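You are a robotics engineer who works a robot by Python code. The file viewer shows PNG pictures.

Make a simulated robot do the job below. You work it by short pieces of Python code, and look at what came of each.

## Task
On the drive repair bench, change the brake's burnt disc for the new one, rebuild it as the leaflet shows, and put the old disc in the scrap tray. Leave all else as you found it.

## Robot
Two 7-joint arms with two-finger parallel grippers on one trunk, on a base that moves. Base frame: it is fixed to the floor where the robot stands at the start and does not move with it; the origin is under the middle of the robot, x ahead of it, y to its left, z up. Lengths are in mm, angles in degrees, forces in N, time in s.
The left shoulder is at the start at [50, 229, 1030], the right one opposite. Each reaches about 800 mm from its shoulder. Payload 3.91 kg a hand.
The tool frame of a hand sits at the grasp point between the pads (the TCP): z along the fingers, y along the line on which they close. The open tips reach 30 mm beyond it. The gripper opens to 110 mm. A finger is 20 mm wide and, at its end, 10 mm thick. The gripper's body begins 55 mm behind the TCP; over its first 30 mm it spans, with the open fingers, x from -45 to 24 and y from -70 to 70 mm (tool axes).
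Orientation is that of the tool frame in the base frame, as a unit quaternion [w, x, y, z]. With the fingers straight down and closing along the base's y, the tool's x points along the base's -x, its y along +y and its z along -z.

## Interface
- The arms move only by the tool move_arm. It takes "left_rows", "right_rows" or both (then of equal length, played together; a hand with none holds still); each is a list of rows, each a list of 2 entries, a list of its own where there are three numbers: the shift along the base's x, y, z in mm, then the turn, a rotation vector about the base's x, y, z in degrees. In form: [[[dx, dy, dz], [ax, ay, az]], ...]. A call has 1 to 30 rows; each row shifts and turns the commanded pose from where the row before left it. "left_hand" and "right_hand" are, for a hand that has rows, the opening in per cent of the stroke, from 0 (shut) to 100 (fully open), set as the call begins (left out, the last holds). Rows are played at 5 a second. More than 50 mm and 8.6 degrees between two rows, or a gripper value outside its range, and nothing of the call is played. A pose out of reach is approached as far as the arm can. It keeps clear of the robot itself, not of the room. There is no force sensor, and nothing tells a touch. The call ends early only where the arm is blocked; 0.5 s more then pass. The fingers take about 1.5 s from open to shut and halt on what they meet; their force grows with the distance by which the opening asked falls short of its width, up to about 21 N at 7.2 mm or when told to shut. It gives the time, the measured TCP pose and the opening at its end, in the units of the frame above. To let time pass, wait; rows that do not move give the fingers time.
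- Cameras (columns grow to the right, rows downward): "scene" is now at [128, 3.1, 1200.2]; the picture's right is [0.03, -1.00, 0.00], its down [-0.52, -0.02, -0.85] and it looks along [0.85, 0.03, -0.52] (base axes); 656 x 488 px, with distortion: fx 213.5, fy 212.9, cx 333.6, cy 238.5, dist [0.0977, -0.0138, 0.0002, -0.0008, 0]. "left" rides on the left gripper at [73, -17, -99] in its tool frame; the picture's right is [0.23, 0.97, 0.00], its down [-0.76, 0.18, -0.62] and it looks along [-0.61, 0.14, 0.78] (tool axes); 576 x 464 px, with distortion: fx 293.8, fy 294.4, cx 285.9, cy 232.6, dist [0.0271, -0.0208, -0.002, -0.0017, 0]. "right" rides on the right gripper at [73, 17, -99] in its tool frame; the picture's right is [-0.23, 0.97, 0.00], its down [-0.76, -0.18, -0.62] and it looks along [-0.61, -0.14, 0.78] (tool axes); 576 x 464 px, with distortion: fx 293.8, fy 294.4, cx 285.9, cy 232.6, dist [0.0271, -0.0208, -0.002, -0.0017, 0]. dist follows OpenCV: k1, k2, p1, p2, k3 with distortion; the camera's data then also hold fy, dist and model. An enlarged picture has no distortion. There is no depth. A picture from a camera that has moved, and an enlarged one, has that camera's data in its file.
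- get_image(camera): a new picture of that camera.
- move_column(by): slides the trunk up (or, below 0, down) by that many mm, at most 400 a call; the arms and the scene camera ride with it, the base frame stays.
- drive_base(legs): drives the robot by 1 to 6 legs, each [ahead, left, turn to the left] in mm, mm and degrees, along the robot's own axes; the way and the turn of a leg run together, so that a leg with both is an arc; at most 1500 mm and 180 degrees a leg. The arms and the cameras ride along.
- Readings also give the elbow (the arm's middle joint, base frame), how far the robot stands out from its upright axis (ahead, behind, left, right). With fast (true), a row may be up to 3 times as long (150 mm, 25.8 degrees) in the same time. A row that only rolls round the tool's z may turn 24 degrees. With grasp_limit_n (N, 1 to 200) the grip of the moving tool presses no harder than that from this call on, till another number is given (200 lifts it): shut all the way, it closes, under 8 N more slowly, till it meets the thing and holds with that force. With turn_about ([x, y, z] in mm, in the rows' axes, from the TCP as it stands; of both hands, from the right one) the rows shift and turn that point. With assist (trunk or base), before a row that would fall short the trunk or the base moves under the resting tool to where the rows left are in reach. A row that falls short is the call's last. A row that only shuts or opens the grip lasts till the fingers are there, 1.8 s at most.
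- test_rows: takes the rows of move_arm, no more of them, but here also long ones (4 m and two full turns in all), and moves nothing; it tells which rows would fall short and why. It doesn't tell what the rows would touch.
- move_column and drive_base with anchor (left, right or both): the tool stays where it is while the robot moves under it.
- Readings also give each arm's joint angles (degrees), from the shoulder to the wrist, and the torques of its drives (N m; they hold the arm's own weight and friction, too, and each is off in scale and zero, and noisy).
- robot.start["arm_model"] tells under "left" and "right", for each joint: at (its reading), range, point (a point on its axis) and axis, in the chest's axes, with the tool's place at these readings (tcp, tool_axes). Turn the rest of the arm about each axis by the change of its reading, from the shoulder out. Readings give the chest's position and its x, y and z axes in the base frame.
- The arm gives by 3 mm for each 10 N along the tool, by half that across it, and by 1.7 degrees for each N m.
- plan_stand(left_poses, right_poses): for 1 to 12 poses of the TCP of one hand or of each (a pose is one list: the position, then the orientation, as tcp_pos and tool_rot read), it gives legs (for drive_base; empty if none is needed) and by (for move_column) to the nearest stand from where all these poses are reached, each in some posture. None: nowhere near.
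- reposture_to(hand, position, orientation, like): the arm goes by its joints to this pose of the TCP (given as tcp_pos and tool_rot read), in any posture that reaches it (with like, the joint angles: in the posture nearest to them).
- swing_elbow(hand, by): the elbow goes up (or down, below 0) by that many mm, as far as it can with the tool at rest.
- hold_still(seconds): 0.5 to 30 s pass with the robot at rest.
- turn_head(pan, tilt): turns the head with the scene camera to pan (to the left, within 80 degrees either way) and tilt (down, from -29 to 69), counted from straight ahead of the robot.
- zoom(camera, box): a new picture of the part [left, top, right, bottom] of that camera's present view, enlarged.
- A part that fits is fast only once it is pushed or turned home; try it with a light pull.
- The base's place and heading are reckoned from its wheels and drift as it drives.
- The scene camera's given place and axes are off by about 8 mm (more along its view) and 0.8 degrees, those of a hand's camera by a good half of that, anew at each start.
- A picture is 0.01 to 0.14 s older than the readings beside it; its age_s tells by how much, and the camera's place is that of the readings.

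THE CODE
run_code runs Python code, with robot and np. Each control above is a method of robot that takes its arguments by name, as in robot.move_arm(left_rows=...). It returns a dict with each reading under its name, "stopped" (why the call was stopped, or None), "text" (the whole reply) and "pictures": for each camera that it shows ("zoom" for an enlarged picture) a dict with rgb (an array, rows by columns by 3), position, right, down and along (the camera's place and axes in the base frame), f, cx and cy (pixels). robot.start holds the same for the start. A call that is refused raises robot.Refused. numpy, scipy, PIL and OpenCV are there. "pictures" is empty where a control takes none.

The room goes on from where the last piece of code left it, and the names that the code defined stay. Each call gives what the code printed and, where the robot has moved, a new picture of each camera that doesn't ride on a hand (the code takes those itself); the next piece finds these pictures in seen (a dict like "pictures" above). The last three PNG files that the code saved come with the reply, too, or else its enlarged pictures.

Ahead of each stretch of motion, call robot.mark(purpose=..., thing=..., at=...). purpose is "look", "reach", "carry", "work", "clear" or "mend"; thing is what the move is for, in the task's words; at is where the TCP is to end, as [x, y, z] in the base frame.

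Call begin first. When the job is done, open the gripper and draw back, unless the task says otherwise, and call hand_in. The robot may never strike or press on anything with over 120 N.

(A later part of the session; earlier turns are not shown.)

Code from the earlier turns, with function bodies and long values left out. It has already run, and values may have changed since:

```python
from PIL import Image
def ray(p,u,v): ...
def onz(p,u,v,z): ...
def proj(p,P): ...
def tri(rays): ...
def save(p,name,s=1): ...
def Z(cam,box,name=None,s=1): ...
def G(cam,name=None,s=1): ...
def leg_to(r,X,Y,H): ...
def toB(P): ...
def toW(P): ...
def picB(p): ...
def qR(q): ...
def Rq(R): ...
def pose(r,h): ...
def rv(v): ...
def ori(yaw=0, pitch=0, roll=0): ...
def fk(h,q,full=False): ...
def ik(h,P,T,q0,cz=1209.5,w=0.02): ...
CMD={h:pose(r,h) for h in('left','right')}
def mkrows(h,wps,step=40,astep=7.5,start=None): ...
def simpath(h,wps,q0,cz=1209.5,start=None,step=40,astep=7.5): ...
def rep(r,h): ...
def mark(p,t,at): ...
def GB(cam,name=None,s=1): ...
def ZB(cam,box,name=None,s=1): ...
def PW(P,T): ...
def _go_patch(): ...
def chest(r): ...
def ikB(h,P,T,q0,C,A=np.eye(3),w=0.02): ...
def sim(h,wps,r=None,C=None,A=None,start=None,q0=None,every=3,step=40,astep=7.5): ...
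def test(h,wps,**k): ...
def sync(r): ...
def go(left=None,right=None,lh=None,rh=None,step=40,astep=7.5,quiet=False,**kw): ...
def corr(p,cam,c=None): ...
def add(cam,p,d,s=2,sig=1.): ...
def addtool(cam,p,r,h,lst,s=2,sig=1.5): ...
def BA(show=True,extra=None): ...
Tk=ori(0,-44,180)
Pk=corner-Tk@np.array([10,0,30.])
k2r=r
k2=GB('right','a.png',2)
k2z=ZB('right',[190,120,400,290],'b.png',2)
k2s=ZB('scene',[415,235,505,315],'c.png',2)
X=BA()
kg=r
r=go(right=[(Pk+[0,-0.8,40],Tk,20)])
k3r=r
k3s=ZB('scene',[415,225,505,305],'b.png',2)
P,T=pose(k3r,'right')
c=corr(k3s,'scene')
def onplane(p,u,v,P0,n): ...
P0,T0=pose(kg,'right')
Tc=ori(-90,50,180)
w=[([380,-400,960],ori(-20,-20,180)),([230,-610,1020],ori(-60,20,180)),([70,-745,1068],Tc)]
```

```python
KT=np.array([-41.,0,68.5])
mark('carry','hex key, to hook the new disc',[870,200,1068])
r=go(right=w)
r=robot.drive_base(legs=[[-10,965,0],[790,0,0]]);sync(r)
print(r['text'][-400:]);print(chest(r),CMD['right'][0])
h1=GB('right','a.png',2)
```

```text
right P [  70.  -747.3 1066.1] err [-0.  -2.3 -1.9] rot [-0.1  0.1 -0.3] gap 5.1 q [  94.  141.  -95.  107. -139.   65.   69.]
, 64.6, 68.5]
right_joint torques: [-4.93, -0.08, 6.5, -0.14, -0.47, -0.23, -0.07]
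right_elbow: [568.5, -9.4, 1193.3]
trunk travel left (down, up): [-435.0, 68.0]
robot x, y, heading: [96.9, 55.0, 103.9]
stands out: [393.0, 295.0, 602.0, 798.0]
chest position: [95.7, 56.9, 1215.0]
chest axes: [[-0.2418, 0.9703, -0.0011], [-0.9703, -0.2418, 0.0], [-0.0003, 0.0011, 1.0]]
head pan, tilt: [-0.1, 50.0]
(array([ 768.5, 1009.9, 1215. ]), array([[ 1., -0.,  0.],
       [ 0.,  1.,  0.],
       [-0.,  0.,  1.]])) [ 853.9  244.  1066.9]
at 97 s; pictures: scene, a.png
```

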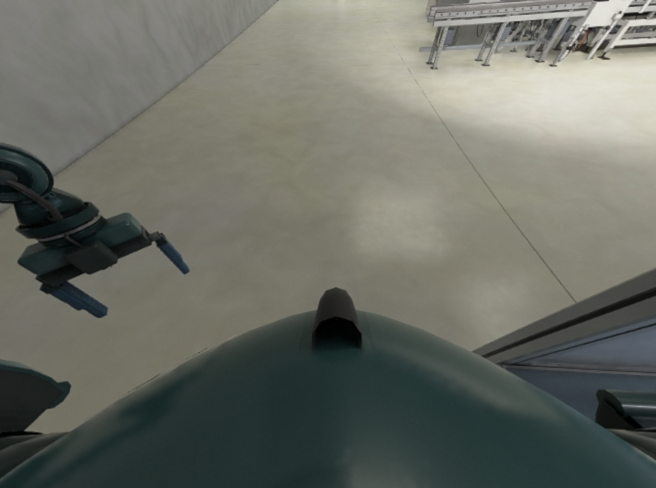

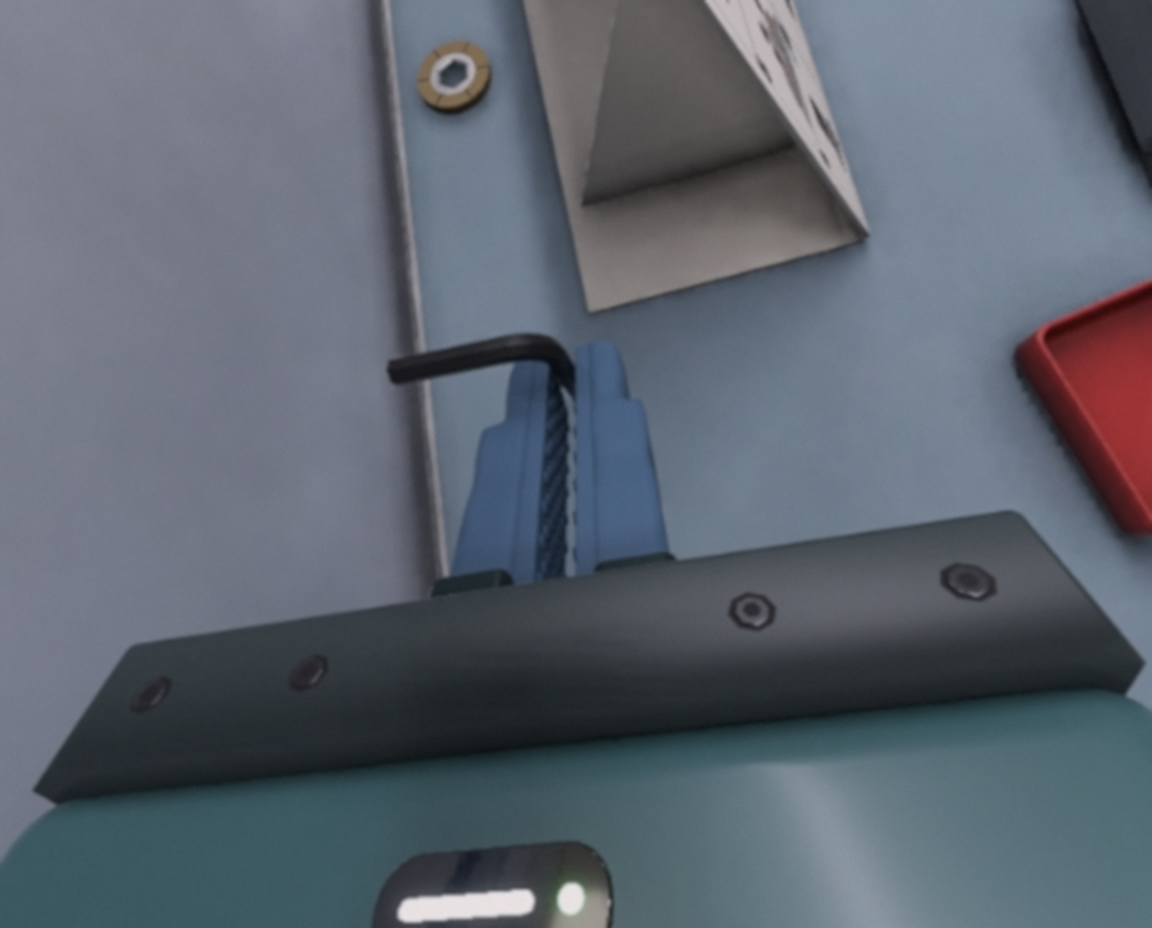

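```python
c=corr(h1,'right');zt=802
h1z=ZB('right',[180,0,330,120],'a.png',2)
for nm,(u,v,z) in dict(disc=(454,73,zt+9),dl=(419,76,zt+9),dr=(491,72,zt+9),corner=(590,312,zt+3),wedge=(584,204,zt+3),front=(868,237,zt+3),e1=(390,0,zt),e2=(445,560,zt),tray=(1035,338,zt+25)).items(): print(nm,onz(c,u/2,v/2,z))
s12=corr(GB('scene'),'scene')
print(onz(s12,577,302,0))
```

```text
disc [ 944.4 -123.3  811. ]
dl [ 972.6 -128.7  811. ]
dr [ 915.5 -115.8  811. ]
corner [867.2  88.5 805. ]
wedge [860.4   5.9 805. ]
front [679.8  75.1 805. ]
e1 [ 994.6 -217.7  802. ]
e2 [989.  244.4 802. ]
tray [615.2 168.3 827. ]
[1531.6 -453.3    0. ]
at 97 s; pictures: a.png
```

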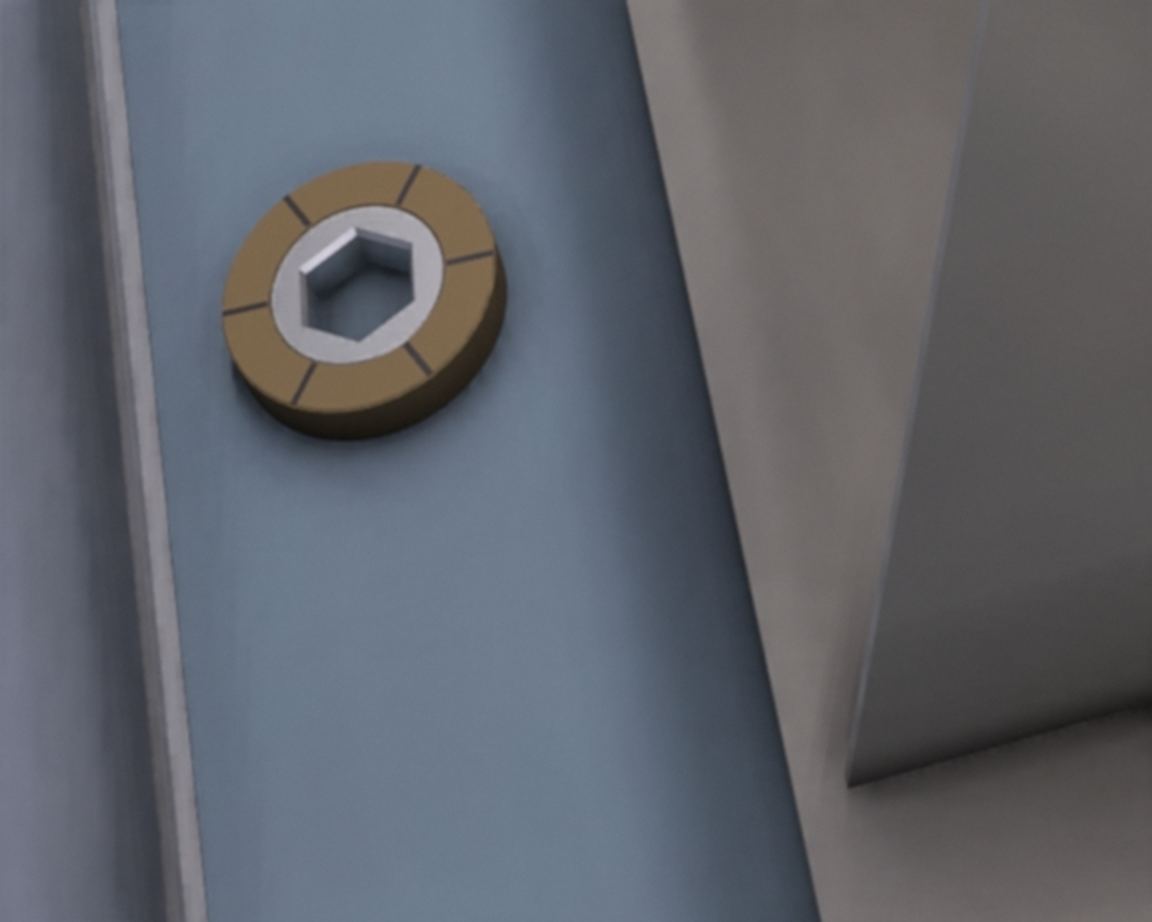

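```python
mark('reach','new disc',[860,170,1067])
r=robot.drive_base(legs=[[52,-74,-2]]);sync(r)
print(r['stopped'],r.get('cut short'),chest(r),r['robot x, y, heading'],CMD['right'][0])
h2=corr(GB('right','a.png',2),'right');h2z=corr(ZB('right',[180,0,400,176]),'right');save(h2z,'b.png',2)
```

```text
stopped in leg 1: the robot was blocked (the scanner: something stands in the base's way); the commanded pose is now the measured one None (array([ 813.9,  945. , 1215.1]), array([[ 1., -0.,  0.],
       [ 0.,  1.,  0.],
       [ 0.,  0.,  1.]])) [146.2, 114.0, 102.4] [ 875.9  178.1 1067. ]
at 101 s; pictures: scene, a.png, b.png
```

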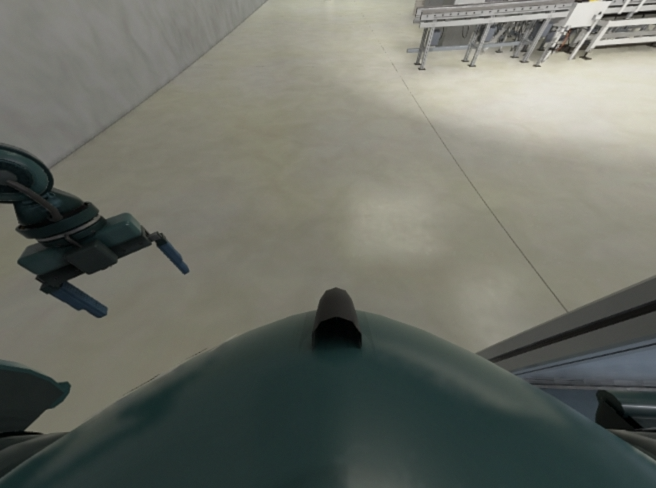

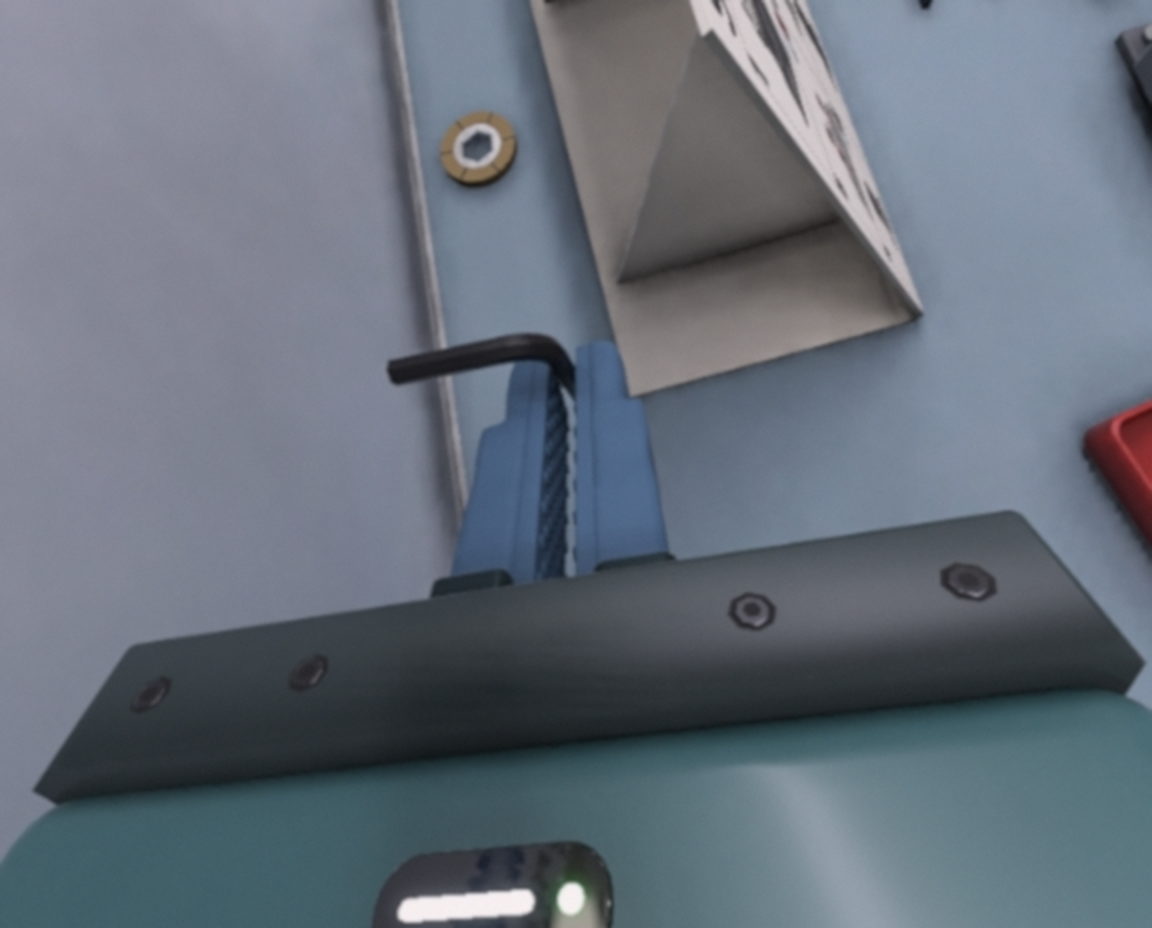

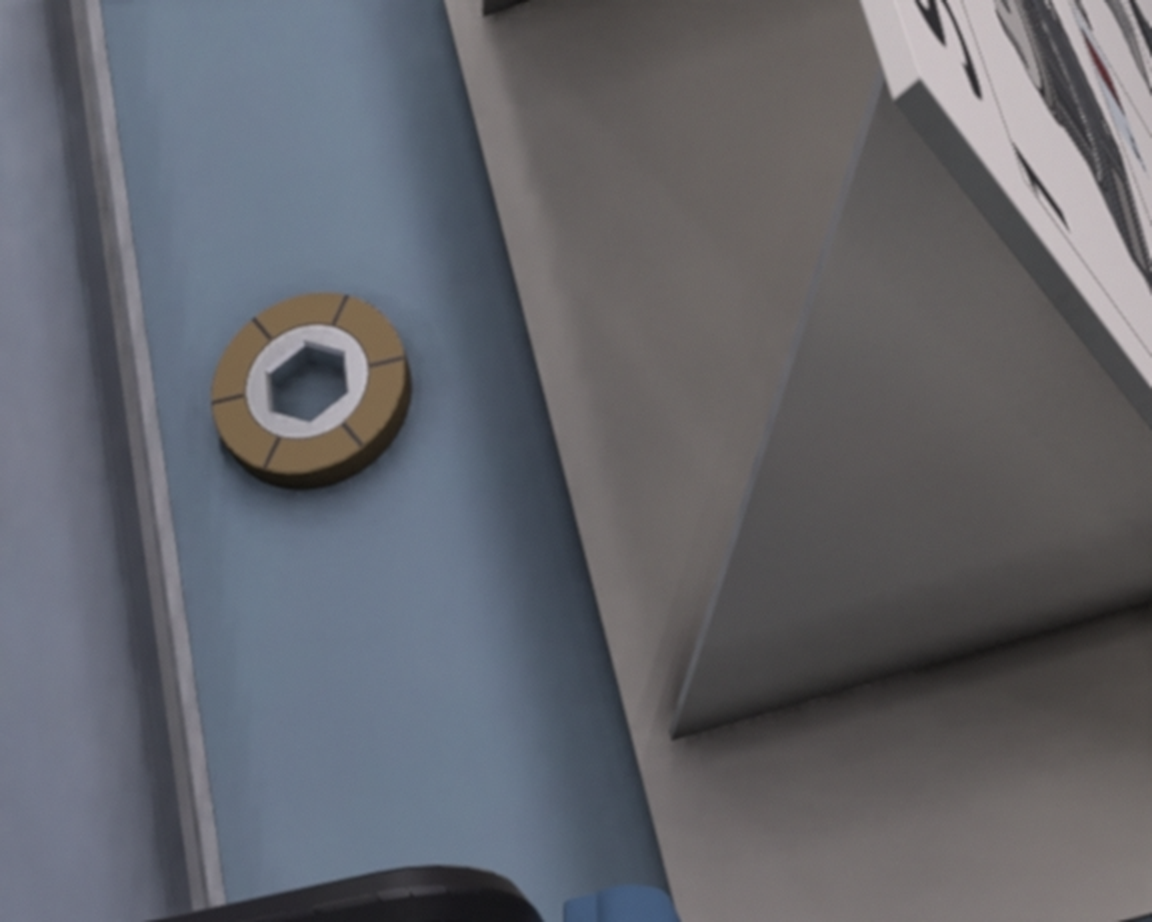

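```python
for nm,(u,v,z) in dict(disc=(307,381,811),g1=(213,402,811),g2=(404,358,811),wedge=(672,739,805),e1=(160,500,802)).items(): print(nm,onz(h2z,u/2,v/2,z))
print(tri([ray(h2z,307/2,381/2),ray(corr(h1z,'right'),357/2,284/2)]))
o,d=ray(h2z,900/2,97/2);print('leaflet top',o+d*(85-o[1])/d[1])
DC=onz(h2z,307/2,381/2,811)
def hook(tip,yaw,phi): 
    T=ori(yaw,90-phi,180);return (np.array(tip,float)-T@KT,T)
C,A=chest(r)
for cz in(920,960,1000):
  for phi in(6,10,14):
    P,T=hook(DC+[0,0,-5],-83,phi);wr_=P-190*T[:,2]
    q,e=ikB('right',P,T,[90,100,-90,25,-120,20,70],np.array([C[0],C[1],cz]),A);print(cz,phi,wr_,round(np.linalg.norm(wr_-[C[0]+50,C[1]-229,cz])),q.round(),round(e,1))
```

```text
disc [ 947.3 -125.1  811. ]
g1 [ 975.7 -126.4  811. ]
g2 [ 918.4 -124.1  811. ]
wedge [863.8   6.  805. ]
e1 [ 998.2 -106.6  802. ]
(array([ 949.7, -136.3,  798.4]), [np.float64(0.5154869645318051), np.float64(0.5154869645317874)])
leaflet top [ 831.6   85.  1064. ]
920 6 [916.5 125.9 873.8] 594 [ 143.  106. -112.   33. -164.   16.   42.] 4.9
920 10 [917.1 120.6 891.3] 599 [  89.  100. -100.   31. -151.   14.   73.] 0.0
920 14 [917.9 114.1 908.3] 605 [  82.   97.  -92.   25. -124.   15.   45.] 0.0
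960 6 [916.5 125.9 873.8] 599 [ 170.  111. -113.   29. -164.   12.   15.] 6.3
960 10 [917.1 120.6 891.3] 602 [ 120.  100. -127.   28. -164.   12.   80.] 0.2
960 14 [917.9 114.1 908.3] 607 [  78.   94. -110.   22. -124.    8.   67.] 0.0
1000 6 [916.5 125.9 873.8] 606 [  28.   78. -127.    2. -164.    7.  172.] 8.3
1000 10 [917.1 120.6 891.3] 608 [ 24.  80. -71.   2. -97.  -2.  54.] 3.0
1000 14 [917.9 114.1 908.3] 611 [  41.   85. -110.   11. -106.    0.   84.] 0.3
at 101 s; pictures: none, as the robot has not moved
```

```python
def fromwrist(W,yaw,phi):
    T=ori(yaw,90-phi,180);return (np.array(W,float)+190*T[:,2],T)
w1=[fromwrist([835,290,1242],-66,16)]
q=sim('right',w1,every=2);test('right',w1)
st=(w1[0][0]-[0,0,295],w1[0][1]);print('tip',st[0]+st[1]@KT)
w2=[hook([945,-20,830],-78,13),hook(DC+[0,1,14],-83,11),hook(DC+[0,1,-5],-83,11),hook([940,-30,806],-80,13),hook([930,100,806],-68,18),hook([860,190,806],-75,30)]
q=sim('right',w2,C=C-[0,0,295],A=A,start=st,q0=q,every=1)
```

```text
0 [ 883.  167. 1092.] [  94.  142.  -93.  107. -140.   59.   65.] e 0.0 elb [ 634.  509. 1198.] wr [ 869.  322. 1201.]
2 [ 896.  145. 1141.] [  94.  143.  -88.  104. -140.   47.   57.] e 0.0 elb [ 630.  512. 1201.] wr [ 852.  311. 1223.]
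4 [ 909.  123. 1190.] [  91.  142.  -85.   99. -135.   31.   47.] e 0.0 elb [ 632.  510. 1212.] wr [ 835.  290. 1242.]
every row is in reach
tip [931.5  73.3 836.3]
0 [917.  94. 892.] [  95.  136.  -86.   93. -142.   34.   51.] e 0.0 elb [654. 488. 904.] wr [854. 267. 941.]
1 [925.  65. 888.] [  98.  131.  -88.   86. -148.   36.   54.] e 0.0 elb [679. 468. 896.] wr [874. 242. 934.]
2 [933.  36. 885.] [ 100.  125.  -89.   78. -154.   37.   58.] e 0.0 elb [707. 450. 892.] wr [895. 217. 928.]
3 [935.   2. 883.] [ 101.  119.  -91.   66. -154.   33.   57.] e 0.0 elb [736. 434. 895.] wr [902. 185. 924.]
4 [938. -31. 881.] [ 101.  111.  -92.   52. -153.   27.   56.] e 0.0 elb [773. 420. 902.] wr [910. 153. 919.]
5 [940. -65. 878.] [ 100.  100.  -95.   31. -144.   18.   50.] e 0.0 elb [829. 407. 912.] wr [917. 120. 915.]
6 [940. -65. 859.] [ 102.  100. -103.   31. -147.   16.   58.] e 0.0 elb [830. 408. 908.] wr [917. 120. 896.]
7 [937. -35. 860.] [ 103.  111.  -98.   51. -157.   25.   62.] e 0.0 elb [777. 419. 896.] wr [911. 150. 898.]
8 [933.  -4. 861.] [ 103.  118.  -96.   64. -159.   31.   63.] e 0.0 elb [742. 432. 890.] wr [904. 179. 901.]
9 [930.  27. 861.] [ 102.  123.  -94.   75. -159.   36.   63.] e 0.0 elb [714. 446. 885.] wr [898. 209. 904.]
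10 [925.  57. 863.] [ 100.  129.  -92.   84. -156.   37.   61.] e 0.0 elb [687. 463. 888.] wr [884. 237. 909.]
11 [920.  88. 864.] [  97.  135.  -91.   92. -152.   37.   60.] e 0.0 elb [663. 481. 893.] wr [870. 264. 915.]
12 [915. 118. 865.] [  95.  140.  -90.   99. -148.   36.   58.] e 0.0 elb [642. 500. 901.] wr [856. 290. 920.]
13 [910. 149. 866.] [  92.  145.  -89.  106. -144.   35.   57.] e 0.0 elb [623. 521. 911.] wr [843. 316. 925.]
14 [890. 175. 869.] [ 121.  147.  -83.  111. -139.   59.   28.] e 0.1 elb [651. 530. 792.] wr [831. 341. 941.]
15 [870. 201. 873.] [ 137.  147.  -79.  116. -141.   77.   17.] e 0.0 elb [692. 531. 740.] wr [819. 364. 956.]
16 [850. 227. 876.] [ 142.  147.  -75.  120. -142.   89.   14.] e 0.0 elb [706. 531. 727.] wr [807. 386. 971.]
at 101 s; pictures: scene
```

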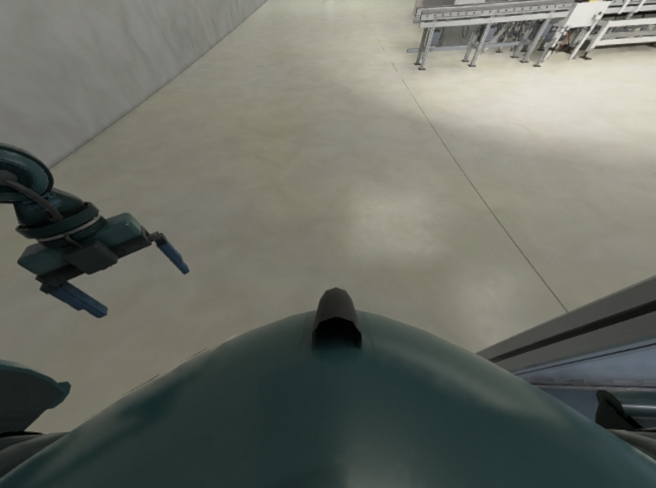

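```python
mark('reach','new disc',hook(DC,-83,11)[0])
w1=[fromwrist([845,270,1268],-70,22)]
test('right',w1)
r=go(right=w1);print('elbow',toB(r['right_elbow']),chest(r)[0])
P,T=pose(r,'right');print('tip',P+T@KT)
r=robot.move_column(by=-290);sync(r)
print(r['stopped'],r.get('cut short'),chest(r)[0],'elbow',toB(r['right_elbow']),r['right_joint angles'],r['stands out'])
P,T=pose(r,'right');print('tip',P+T@KT)
h3=corr(GB('right','a.png',2),'right')
```

```text
every row is in reach
right P [ 905.6  104.9 1199. ] err [0.4 0.4 2.2] rot [0.1 0.2 0.2] gap 5.1 q [  90.  137.  -80.   92. -127.   40.   40.]
elbow [ 649.4  492.1 1219.7] [ 813.2  947.  1216.9]
tip [ 922.1   59.9 1135.2]
None None [812.5 947.  926.9] elbow [651.4 490.9 930.4] [90.3, 137.2, -80.5, 92.2, -127.4, 40.5, 40.4] [392.0, 295.0, 602.0, 876.0]
tip [921.5  57.5 845.3]
at 107 s; pictures: scene, a.png
```

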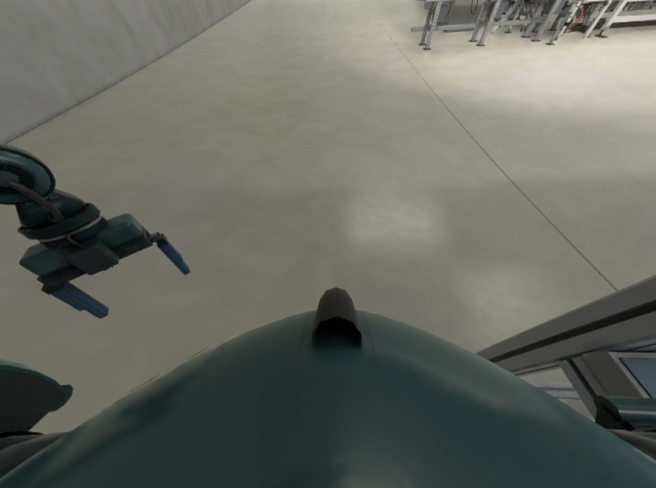

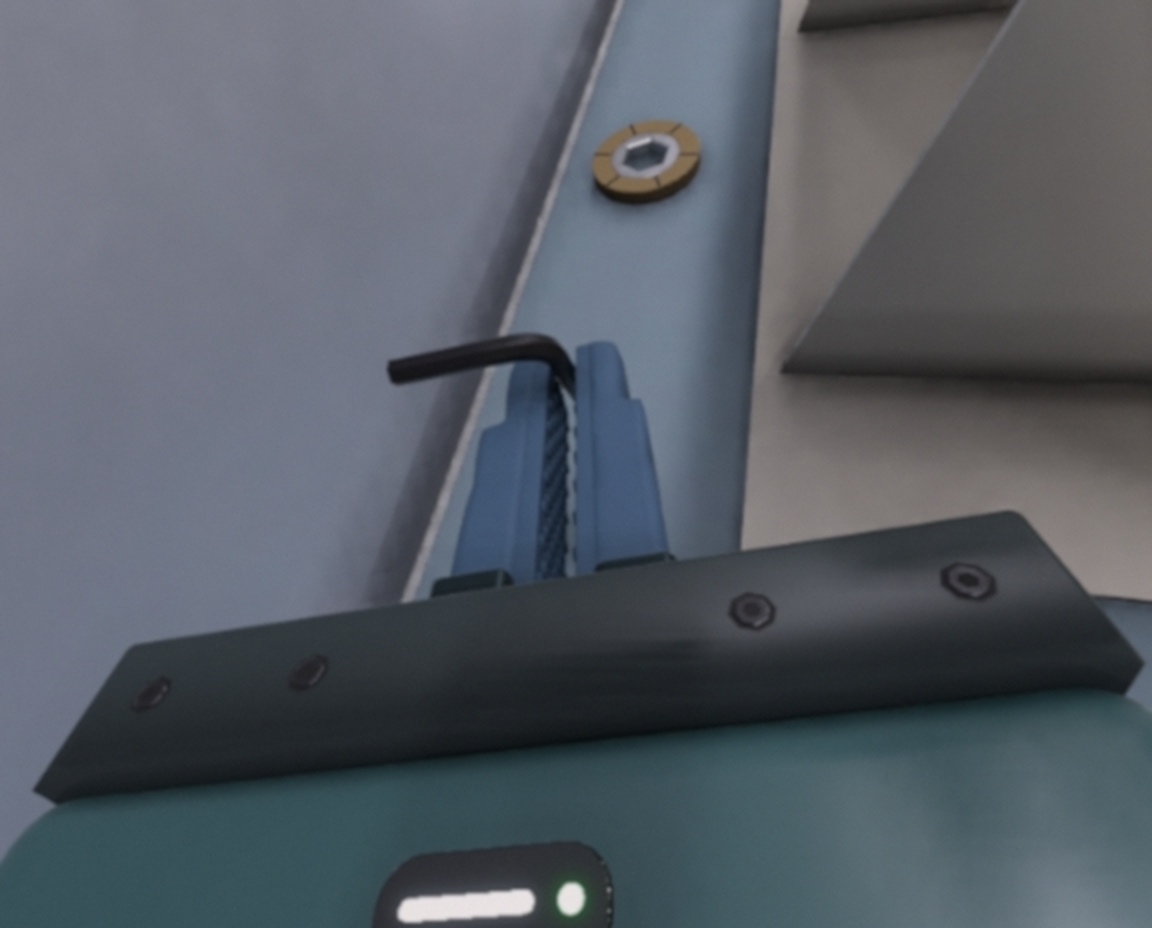

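```python
t=tri([ray(h2z,307/2,381/2),ray(h3,646/2,156/2)]);print(t,onz(h3,646/2,156/2,811),onz(h3,782/2,371/2,805))
DC=onz(h3,646/2,156/2,811)
w2=[hook([944,-30,835],-79,18),hook(DC+[0,1,14],-83,12)]
sim('right',w2+[hook(DC+[0,1,-5],-83,11)],every=1);test('right',w2+[hook(DC+[0,1,-5],-83,11)])
```

```text
(array([ 946.5, -123.4,  812.9]), [np.float64(0.34234442945728333), np.float64(0.34234442945739196)]) [ 946.9 -126.3  811. ] [864.8   0.7 805. ]
0 [915.  76. 904.] [  92.  132.  -82.   86. -133.   40.   44.] e 0.0 elb [672. 473. 924.] wr [864. 246. 972.]
1 [924.  49. 900.] [  93.  126.  -84.   79. -139.   39.   48.] e 0.0 elb [697. 456. 920.] wr [882. 223. 963.]
2 [934.  22. 895.] [  94.  120.  -85.   71. -143.   38.   51.] e 0.0 elb [724. 440. 918.] wr [900. 199. 954.]
3 [936.  -8. 890.] [  95.  115.  -88.   60. -145.   33.   52.] e 0.0 elb [751. 429. 917.] wr [905. 172. 942.]
4 [938. -38. 885.] [  96.  108.  -90.   47. -145.   26.   52.] e 0.0 elb [785. 417. 918.] wr [911. 145. 931.]
5 [940. -67. 879.] [  96.   98.  -96.   26. -135.   16.   46.] e 0.0 elb [841. 408. 923.] wr [917. 117. 919.]
6 [940. -66. 859.] [ 100.   98. -107.   27. -144.   13.   62.] e 0.0 elb [839. 408. 917.] wr [917. 119. 896.]
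every row is in reach
at 107 s; pictures: scene
```

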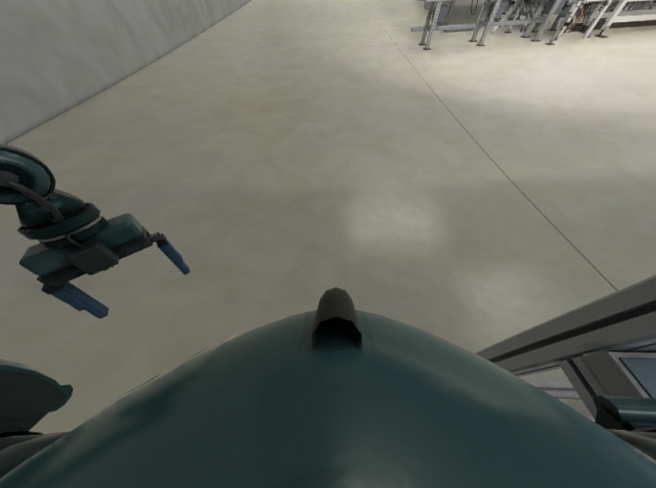

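```python
r=go(right=w2,step=25);print('elbow',toB(r['right_elbow']),chest(r)[0])
P,T=pose(r,'right');print('tip',P+T@KT)
h4=corr(GB('right','a.png',2),'right');h4z=corr(ZB('right',[220,140,370,290]),'right')
from PIL import ImageDraw
def draw(p,pts,name,s=2,r_=3,col='red'):
    im=Image.fromarray(p['rgb']);im=im.resize((int(im.width*s),int(im.height*s)),Image.LANCZOS);d=ImageDraw.Draw(im)
    for u,v in proj(p,pts)*s+(s-1)/2: d.ellipse([u-r_,v-r_,u+r_,v+r_],outline=col)
    im.save(name)
draw(h4z,[P+T@KT,DC]+[DC+[28*np.cos(a),28*np.sin(a),0] for a in np.arange(0,6.28,.3)],'b.png')
```

```text
right P [941.7 -67.4 876. ] err [ 1.9 -0.2 -3.3] rot [-0.2 -0.2  0.4] gap 5.1 q [  96.   98.  -97.   27. -137.   15.   49.]
elbow [838.2 406.2 919.4] [812.5 947.  926.9]
tip [ 949.5 -125.6  821.9]
at 109 s; pictures: scene, a.png, b.png
```

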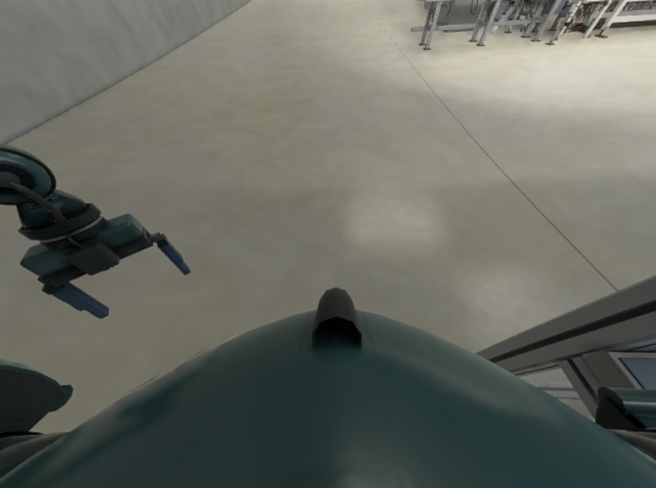

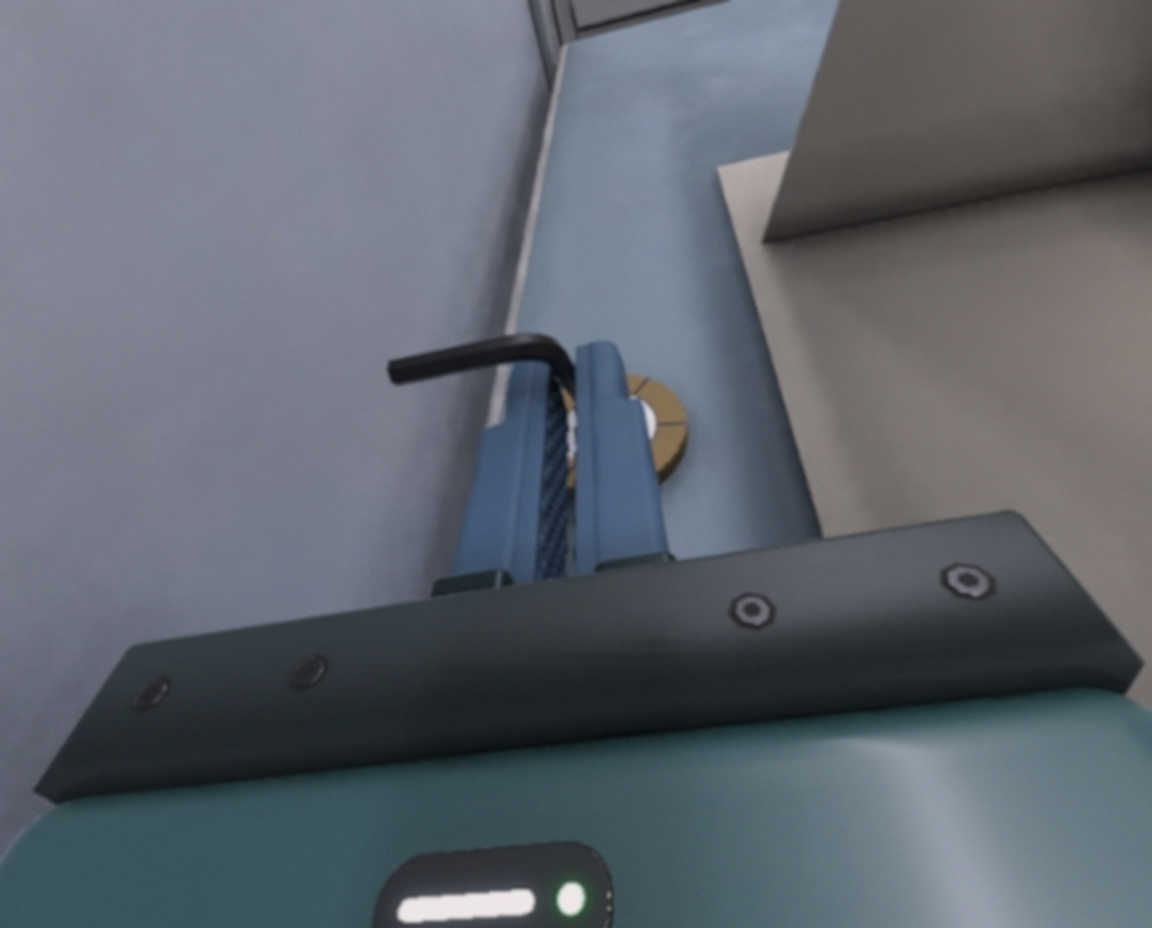

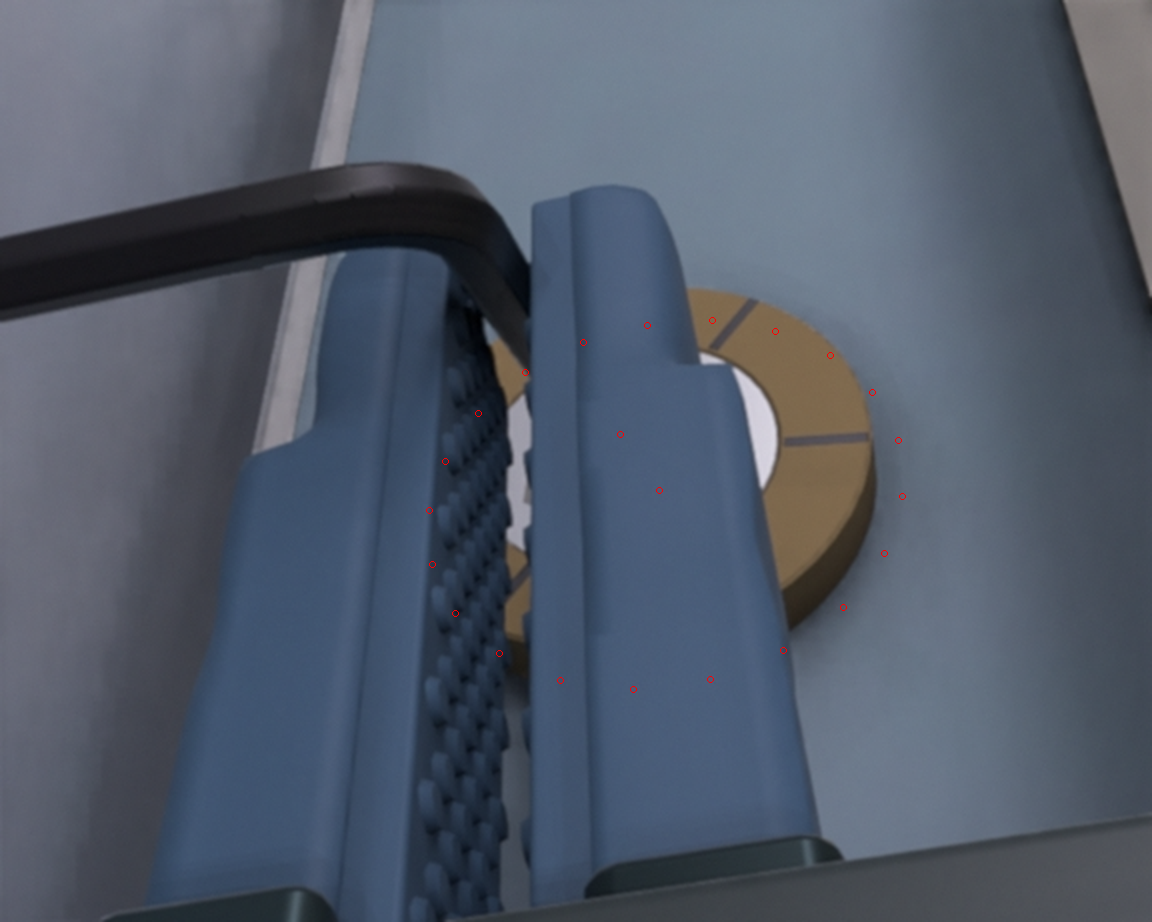

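```python
for a,b,c_ in[((868,437),(699,154),(404,358)),((755,301),(681,124),(347,296)),((785,441),(680,155),(369,365)),((714,348),(668,137),(333,324))]:
    print(tri([ray(h4z,a[0]/2,a[1]/2),ray(h3,b[0]/2,b[1]/2),ray(h2z,c_[0]/2,c_[1]/2)]),tri([ray(h4z,a[0]/2,a[1]/2),ray(h3,b[0]/2,b[1]/2)])[0],onz(h4z,a[0]/2,a[1]/2,811),onz(h3,b[0]/2,b[1]/2,811))
```

```text
(array([ 920.9, -132.7,  806. ]), [np.float64(3.1756970128895015), np.float64(0.8307666318106067), np.float64(3.4251012484223535)]) [ 922.5 -142.6  799.3] [ 922.6 -131.6  811. ] [ 919.2 -126.8  811. ]
(array([ 933.8, -153.8,  809.7]), [np.float64(3.16884788947748), np.float64(0.6056160646725858), np.float64(2.736810640582458)]) [ 936.8 -169.1  799.2] [ 935.6 -156.3  811. ] [ 932.8 -151.5  811. ]
(array([ 931.1, -133.8,  805.3]), [np.float64(3.032182296938779), np.float64(0.6188273683274021), np.float64(3.0958619631943796)]) [ 933.1 -144.4  797.9] [ 932.2 -132.2  811. ] [ 928.9 -126.4  811. ]
(array([ 940.1, -150.2,  805.3]), [np.float64(3.298211154513773), np.float64(0.40768053723350467), np.float64(2.90685644408567)]) [ 943.4 -165.4  794.4] [ 940.7 -148.7  811. ] [ 938.  -141.1  811. ]
at 109 s; pictures: none, as the robot has not moved
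```

```python
P,T=pose(r,'right');tipc=CMD['right'][0]+CMD['right'][1]@KT;off=(P+T@KT)-tipc;print(off)
mark('work','new disc',hook([940,-90,806],-83,11)[0])
w=[hook(np.array([950,-129.5,816])-off,-83,11),hook(np.array([950,-130,806])-off,-83,11)]
r=go(right=w,step=8)
h5z=corr(ZB('right',[220,140,370,290],'a.png',1.5),'right');P,T=pose(r,'right');print('tip',P+T@KT)
r=go(right=[hook(np.array([947,-90,806])-off,-82,12)],step=12)
h6z=corr(ZB('right',[220,140,370,290],'b.png',1.5),'right');P,T=pose(r,'right');print('tip',P+T@KT,'elbow',toB(r['right_elbow']))
```

```text
[ 2.6 -0.4 -3.1]
right P [941.6 -68.5 860.8] err [ 1.4  2.1 -1.6] rot [-0.3 -0.1  0.2] gap 5.1 q [  97.   97. -107.   25. -141.   12.   62.]
tip [ 949.1 -127.8  807.8]
right P [936.1 -31.2 862.2] err [-0.2  0.5 -1.2] rot [-0.1 -0.2  0.1] gap 5.1 q [  99.  111.  -98.   52. -157.   25.   67.]
tip [944.5 -89.2 807.9] elbow [775.8 419.3 911.6]
at 112 s; pictures: scene, a.png, b.png
```

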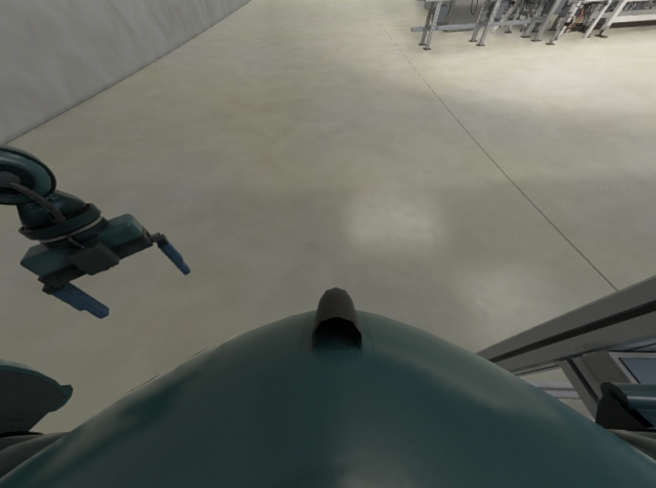

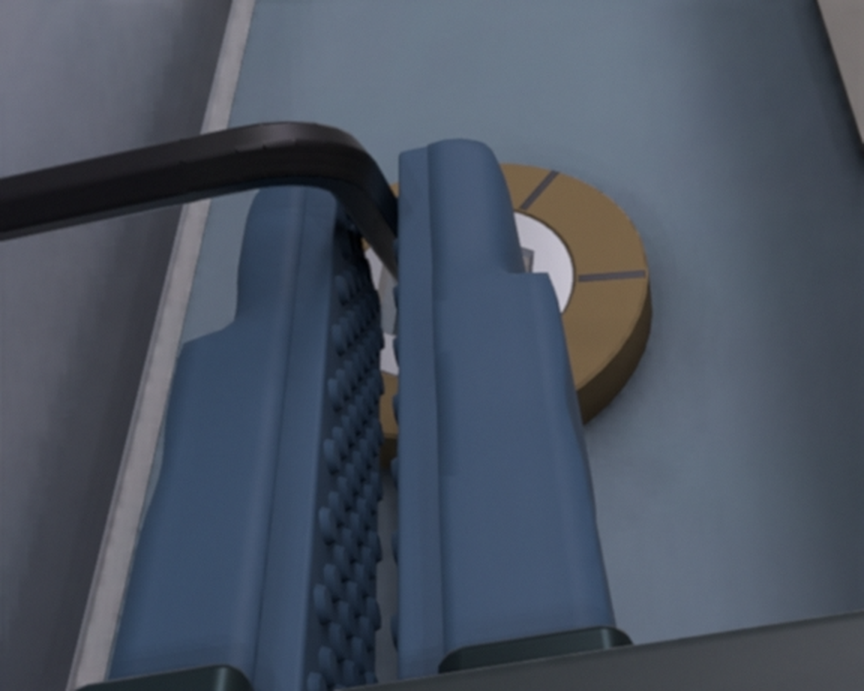

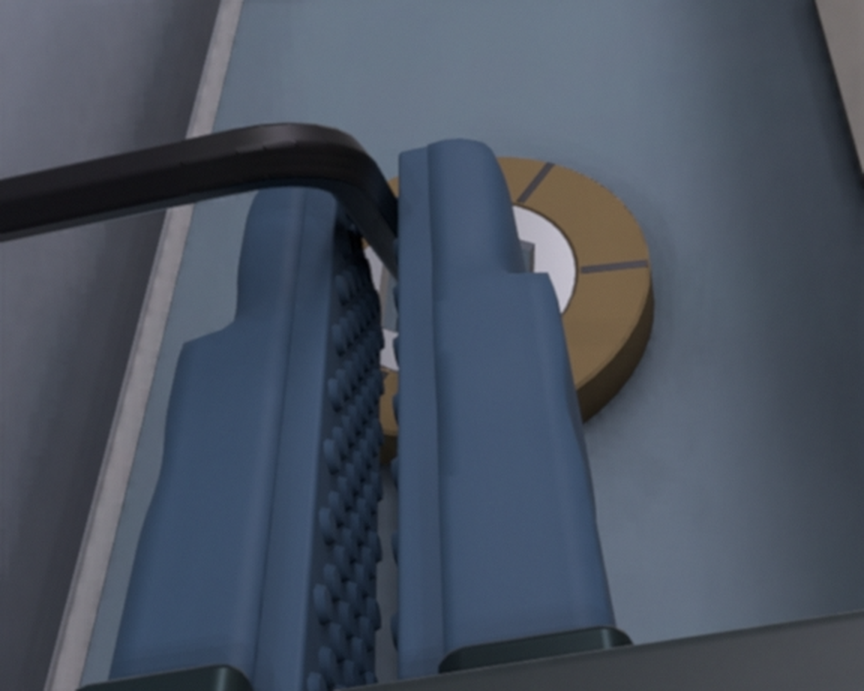

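```python
off=np.array([0,0,-1.5])
w=[hook(np.array([942,-20,806.5])-off,-79,18),hook(np.array([935,100,806.5])-off,-70,25)]
sim('right',w,every=1,step=30);test('right',w)
```

```text
0 [935. -11. 865.] [  96.  115.  -94.   60. -154.   29.   64.] e 0.0 elb [750. 429. 913.] wr [906. 171. 911.]
1 [933.  10. 867.] [  94.  119.  -92.   68. -151.   33.   62.] e 0.0 elb [730. 437. 917.] wr [902. 190. 919.]
2 [932.  32. 868.] [  92.  123.  -90.   74. -148.   36.   61.] e 0.0 elb [713. 446. 921.] wr [898. 209. 927.]
3 [929.  59. 870.] [  91.  128.  -89.   82. -144.   38.   59.] e 0.0 elb [690. 460. 926.] wr [888. 233. 934.]
4 [926.  87. 871.] [  89.  132.  -87.   90. -141.   39.   57.] e 0.0 elb [671. 474. 931.] wr [879. 257. 941.]
5 [923. 114. 873.] [  87.  136.  -86.   96. -137.   40.   56.] e 0.0 elb [653. 489. 938.] wr [870. 281. 948.]
6 [920. 142. 874.] [  86.  140.  -85.  102. -133.   41.   54.] e 0.0 elb [637. 505. 946.] wr [861. 304. 954.]
every row is in reach
at 112 s; pictures: scene
```

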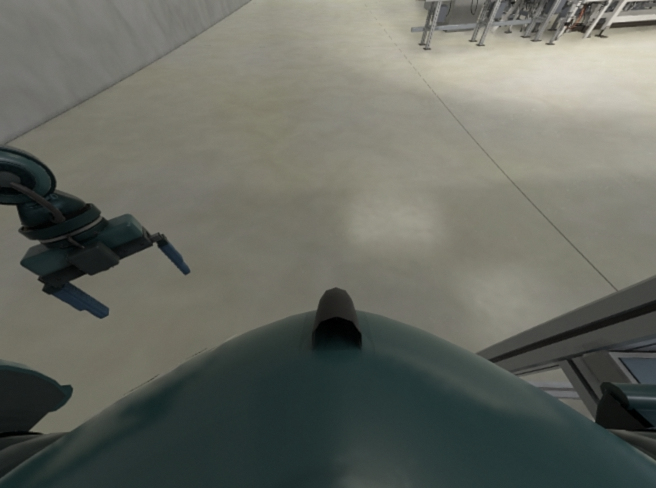

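```python
mark('work','new disc',w[-1][0])
r=go(right=w,step=18)
h7z=corr(ZB('right',[220,140,370,290],'b.png',1.5),'right');h7=GB('right','a.png',1.5);P,T=pose(r,'right');print('tip',P+T@KT,'elbow',toB(r['right_elbow']))
```

```text
right P [917.8 143.7 872. ] err [-1.9  1.6 -2.1] rot [ 0.  -0.1  0.2] gap 5.1 q [  87.  141.  -86.  103. -134.   41.   54.]
tip [933.4 101.7 805.9] elbow [635.4 506.6 939.1]
at 114 s; pictures: scene, b.png, a.png
```

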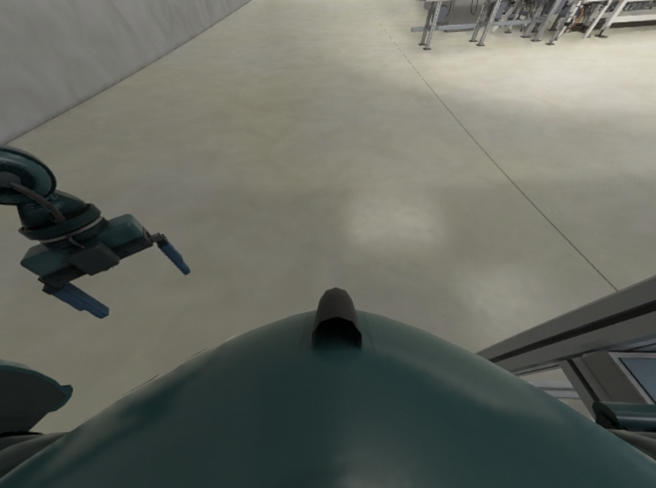

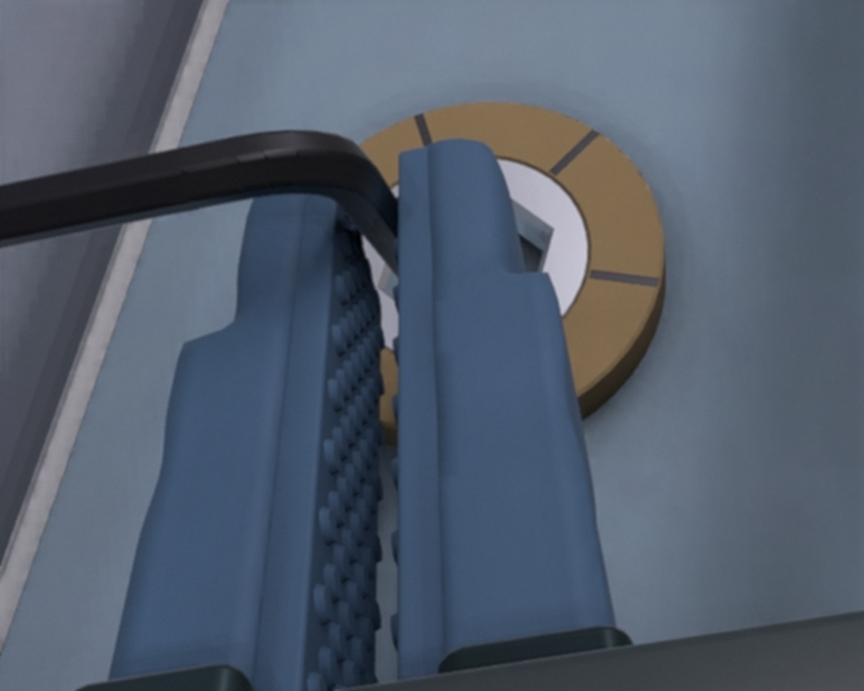

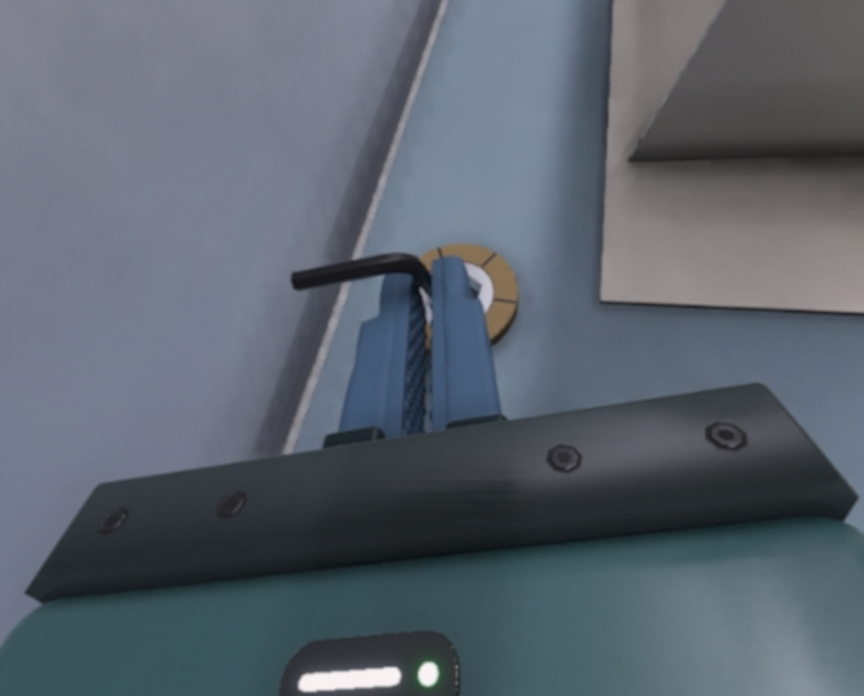

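```python
mark('work','new disc',[560,395,873])
r=go(right=[(CMD['right'][0]+[0,0,1.0],None)])
r=robot.drive_base(legs=[[-40,80,0],[-325,165,0]]);sync(r)
print(r['stopped'],r.get('cut short'),chest(r)[0],r['robot x, y, heading'])
P,T=pose(r,'right');print('tip',P+T@KT,'elbow',toB(r['right_elbow']))
h8z=corr(ZB('right',[220,140,370,290],'b.png',1.5),'right');h8=GB('right','a.png',1.5)
```

```text
right P [918.5 144.8 873.3] err [-1.2  2.7 -1.8] rot [ 0.  -0.1  0.2] gap 5.1 q [  87.  141.  -86.  103. -134.   41.   54.]
None None [ 455.2 1186.7  928.2] [-6.3, -286.9, 102.2]
tip [575.2 343.2 805.7] elbow [277.  746.7 938.2]
at 118 s; pictures: scene, b.png, a.png
```

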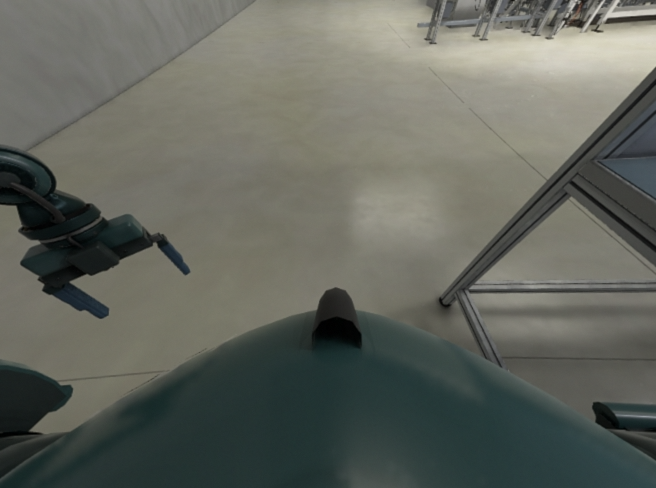

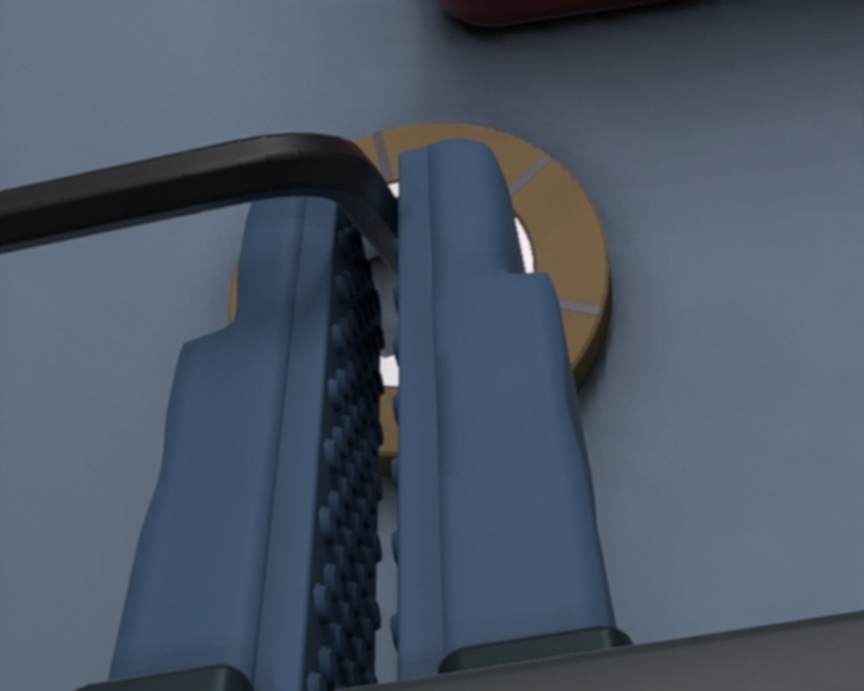

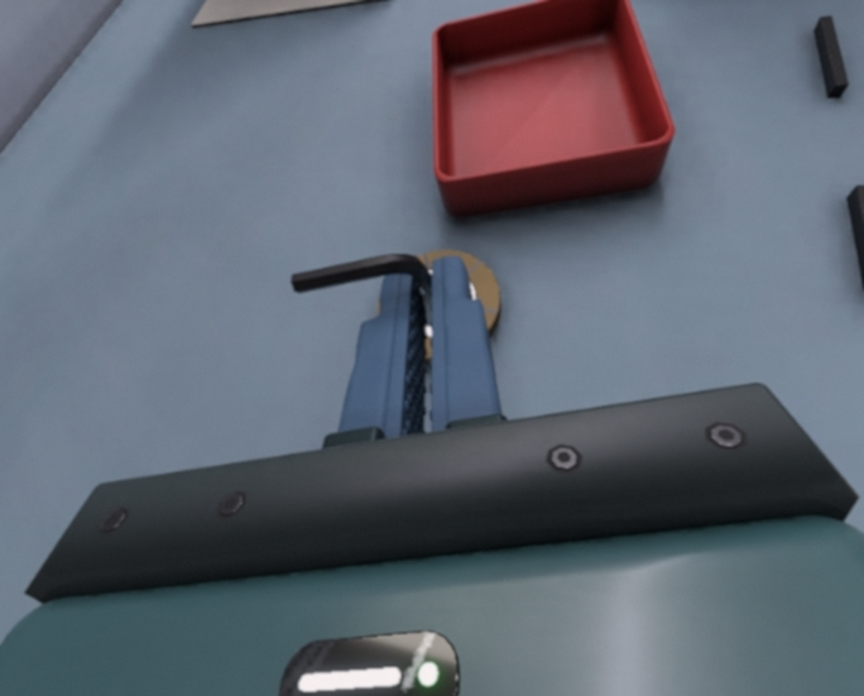

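```python
r=robot.drive_base(legs=[[-70,5,0]]);sync(r)
mark('clear','new disc',[490,395,1160])
r=robot.move_column(by=285);sync(r)
h9=corr(GB('right','a.png',1.5),'right')
C,A=chest(r);print(C,r['robot x, y, heading'])
mark('reach','brake on the drive repair bench',[110,-800,1160])
r=robot.drive_base(legs=[[-385,-350,0],[5,-(C[1]-350)-5,0]]);sync(r)
print(r['stopped'],r.get('cut short'),chest(r)[0],r['robot x, y, heading'])
s13=corr(GB('scene'),'scene')
zm=corr(ZB('scene',[290,185,390,300]),'scene');save(zm,'b.png',2)
```

```text
[ 387.1 1191.3 1212.1] [-3.7, -356.4, 102.2]
None None [  11.4   22.6 1212.3] [1217.0, -476.1, 102.5]
at 134 s; pictures: scene, a.png, b.png
```

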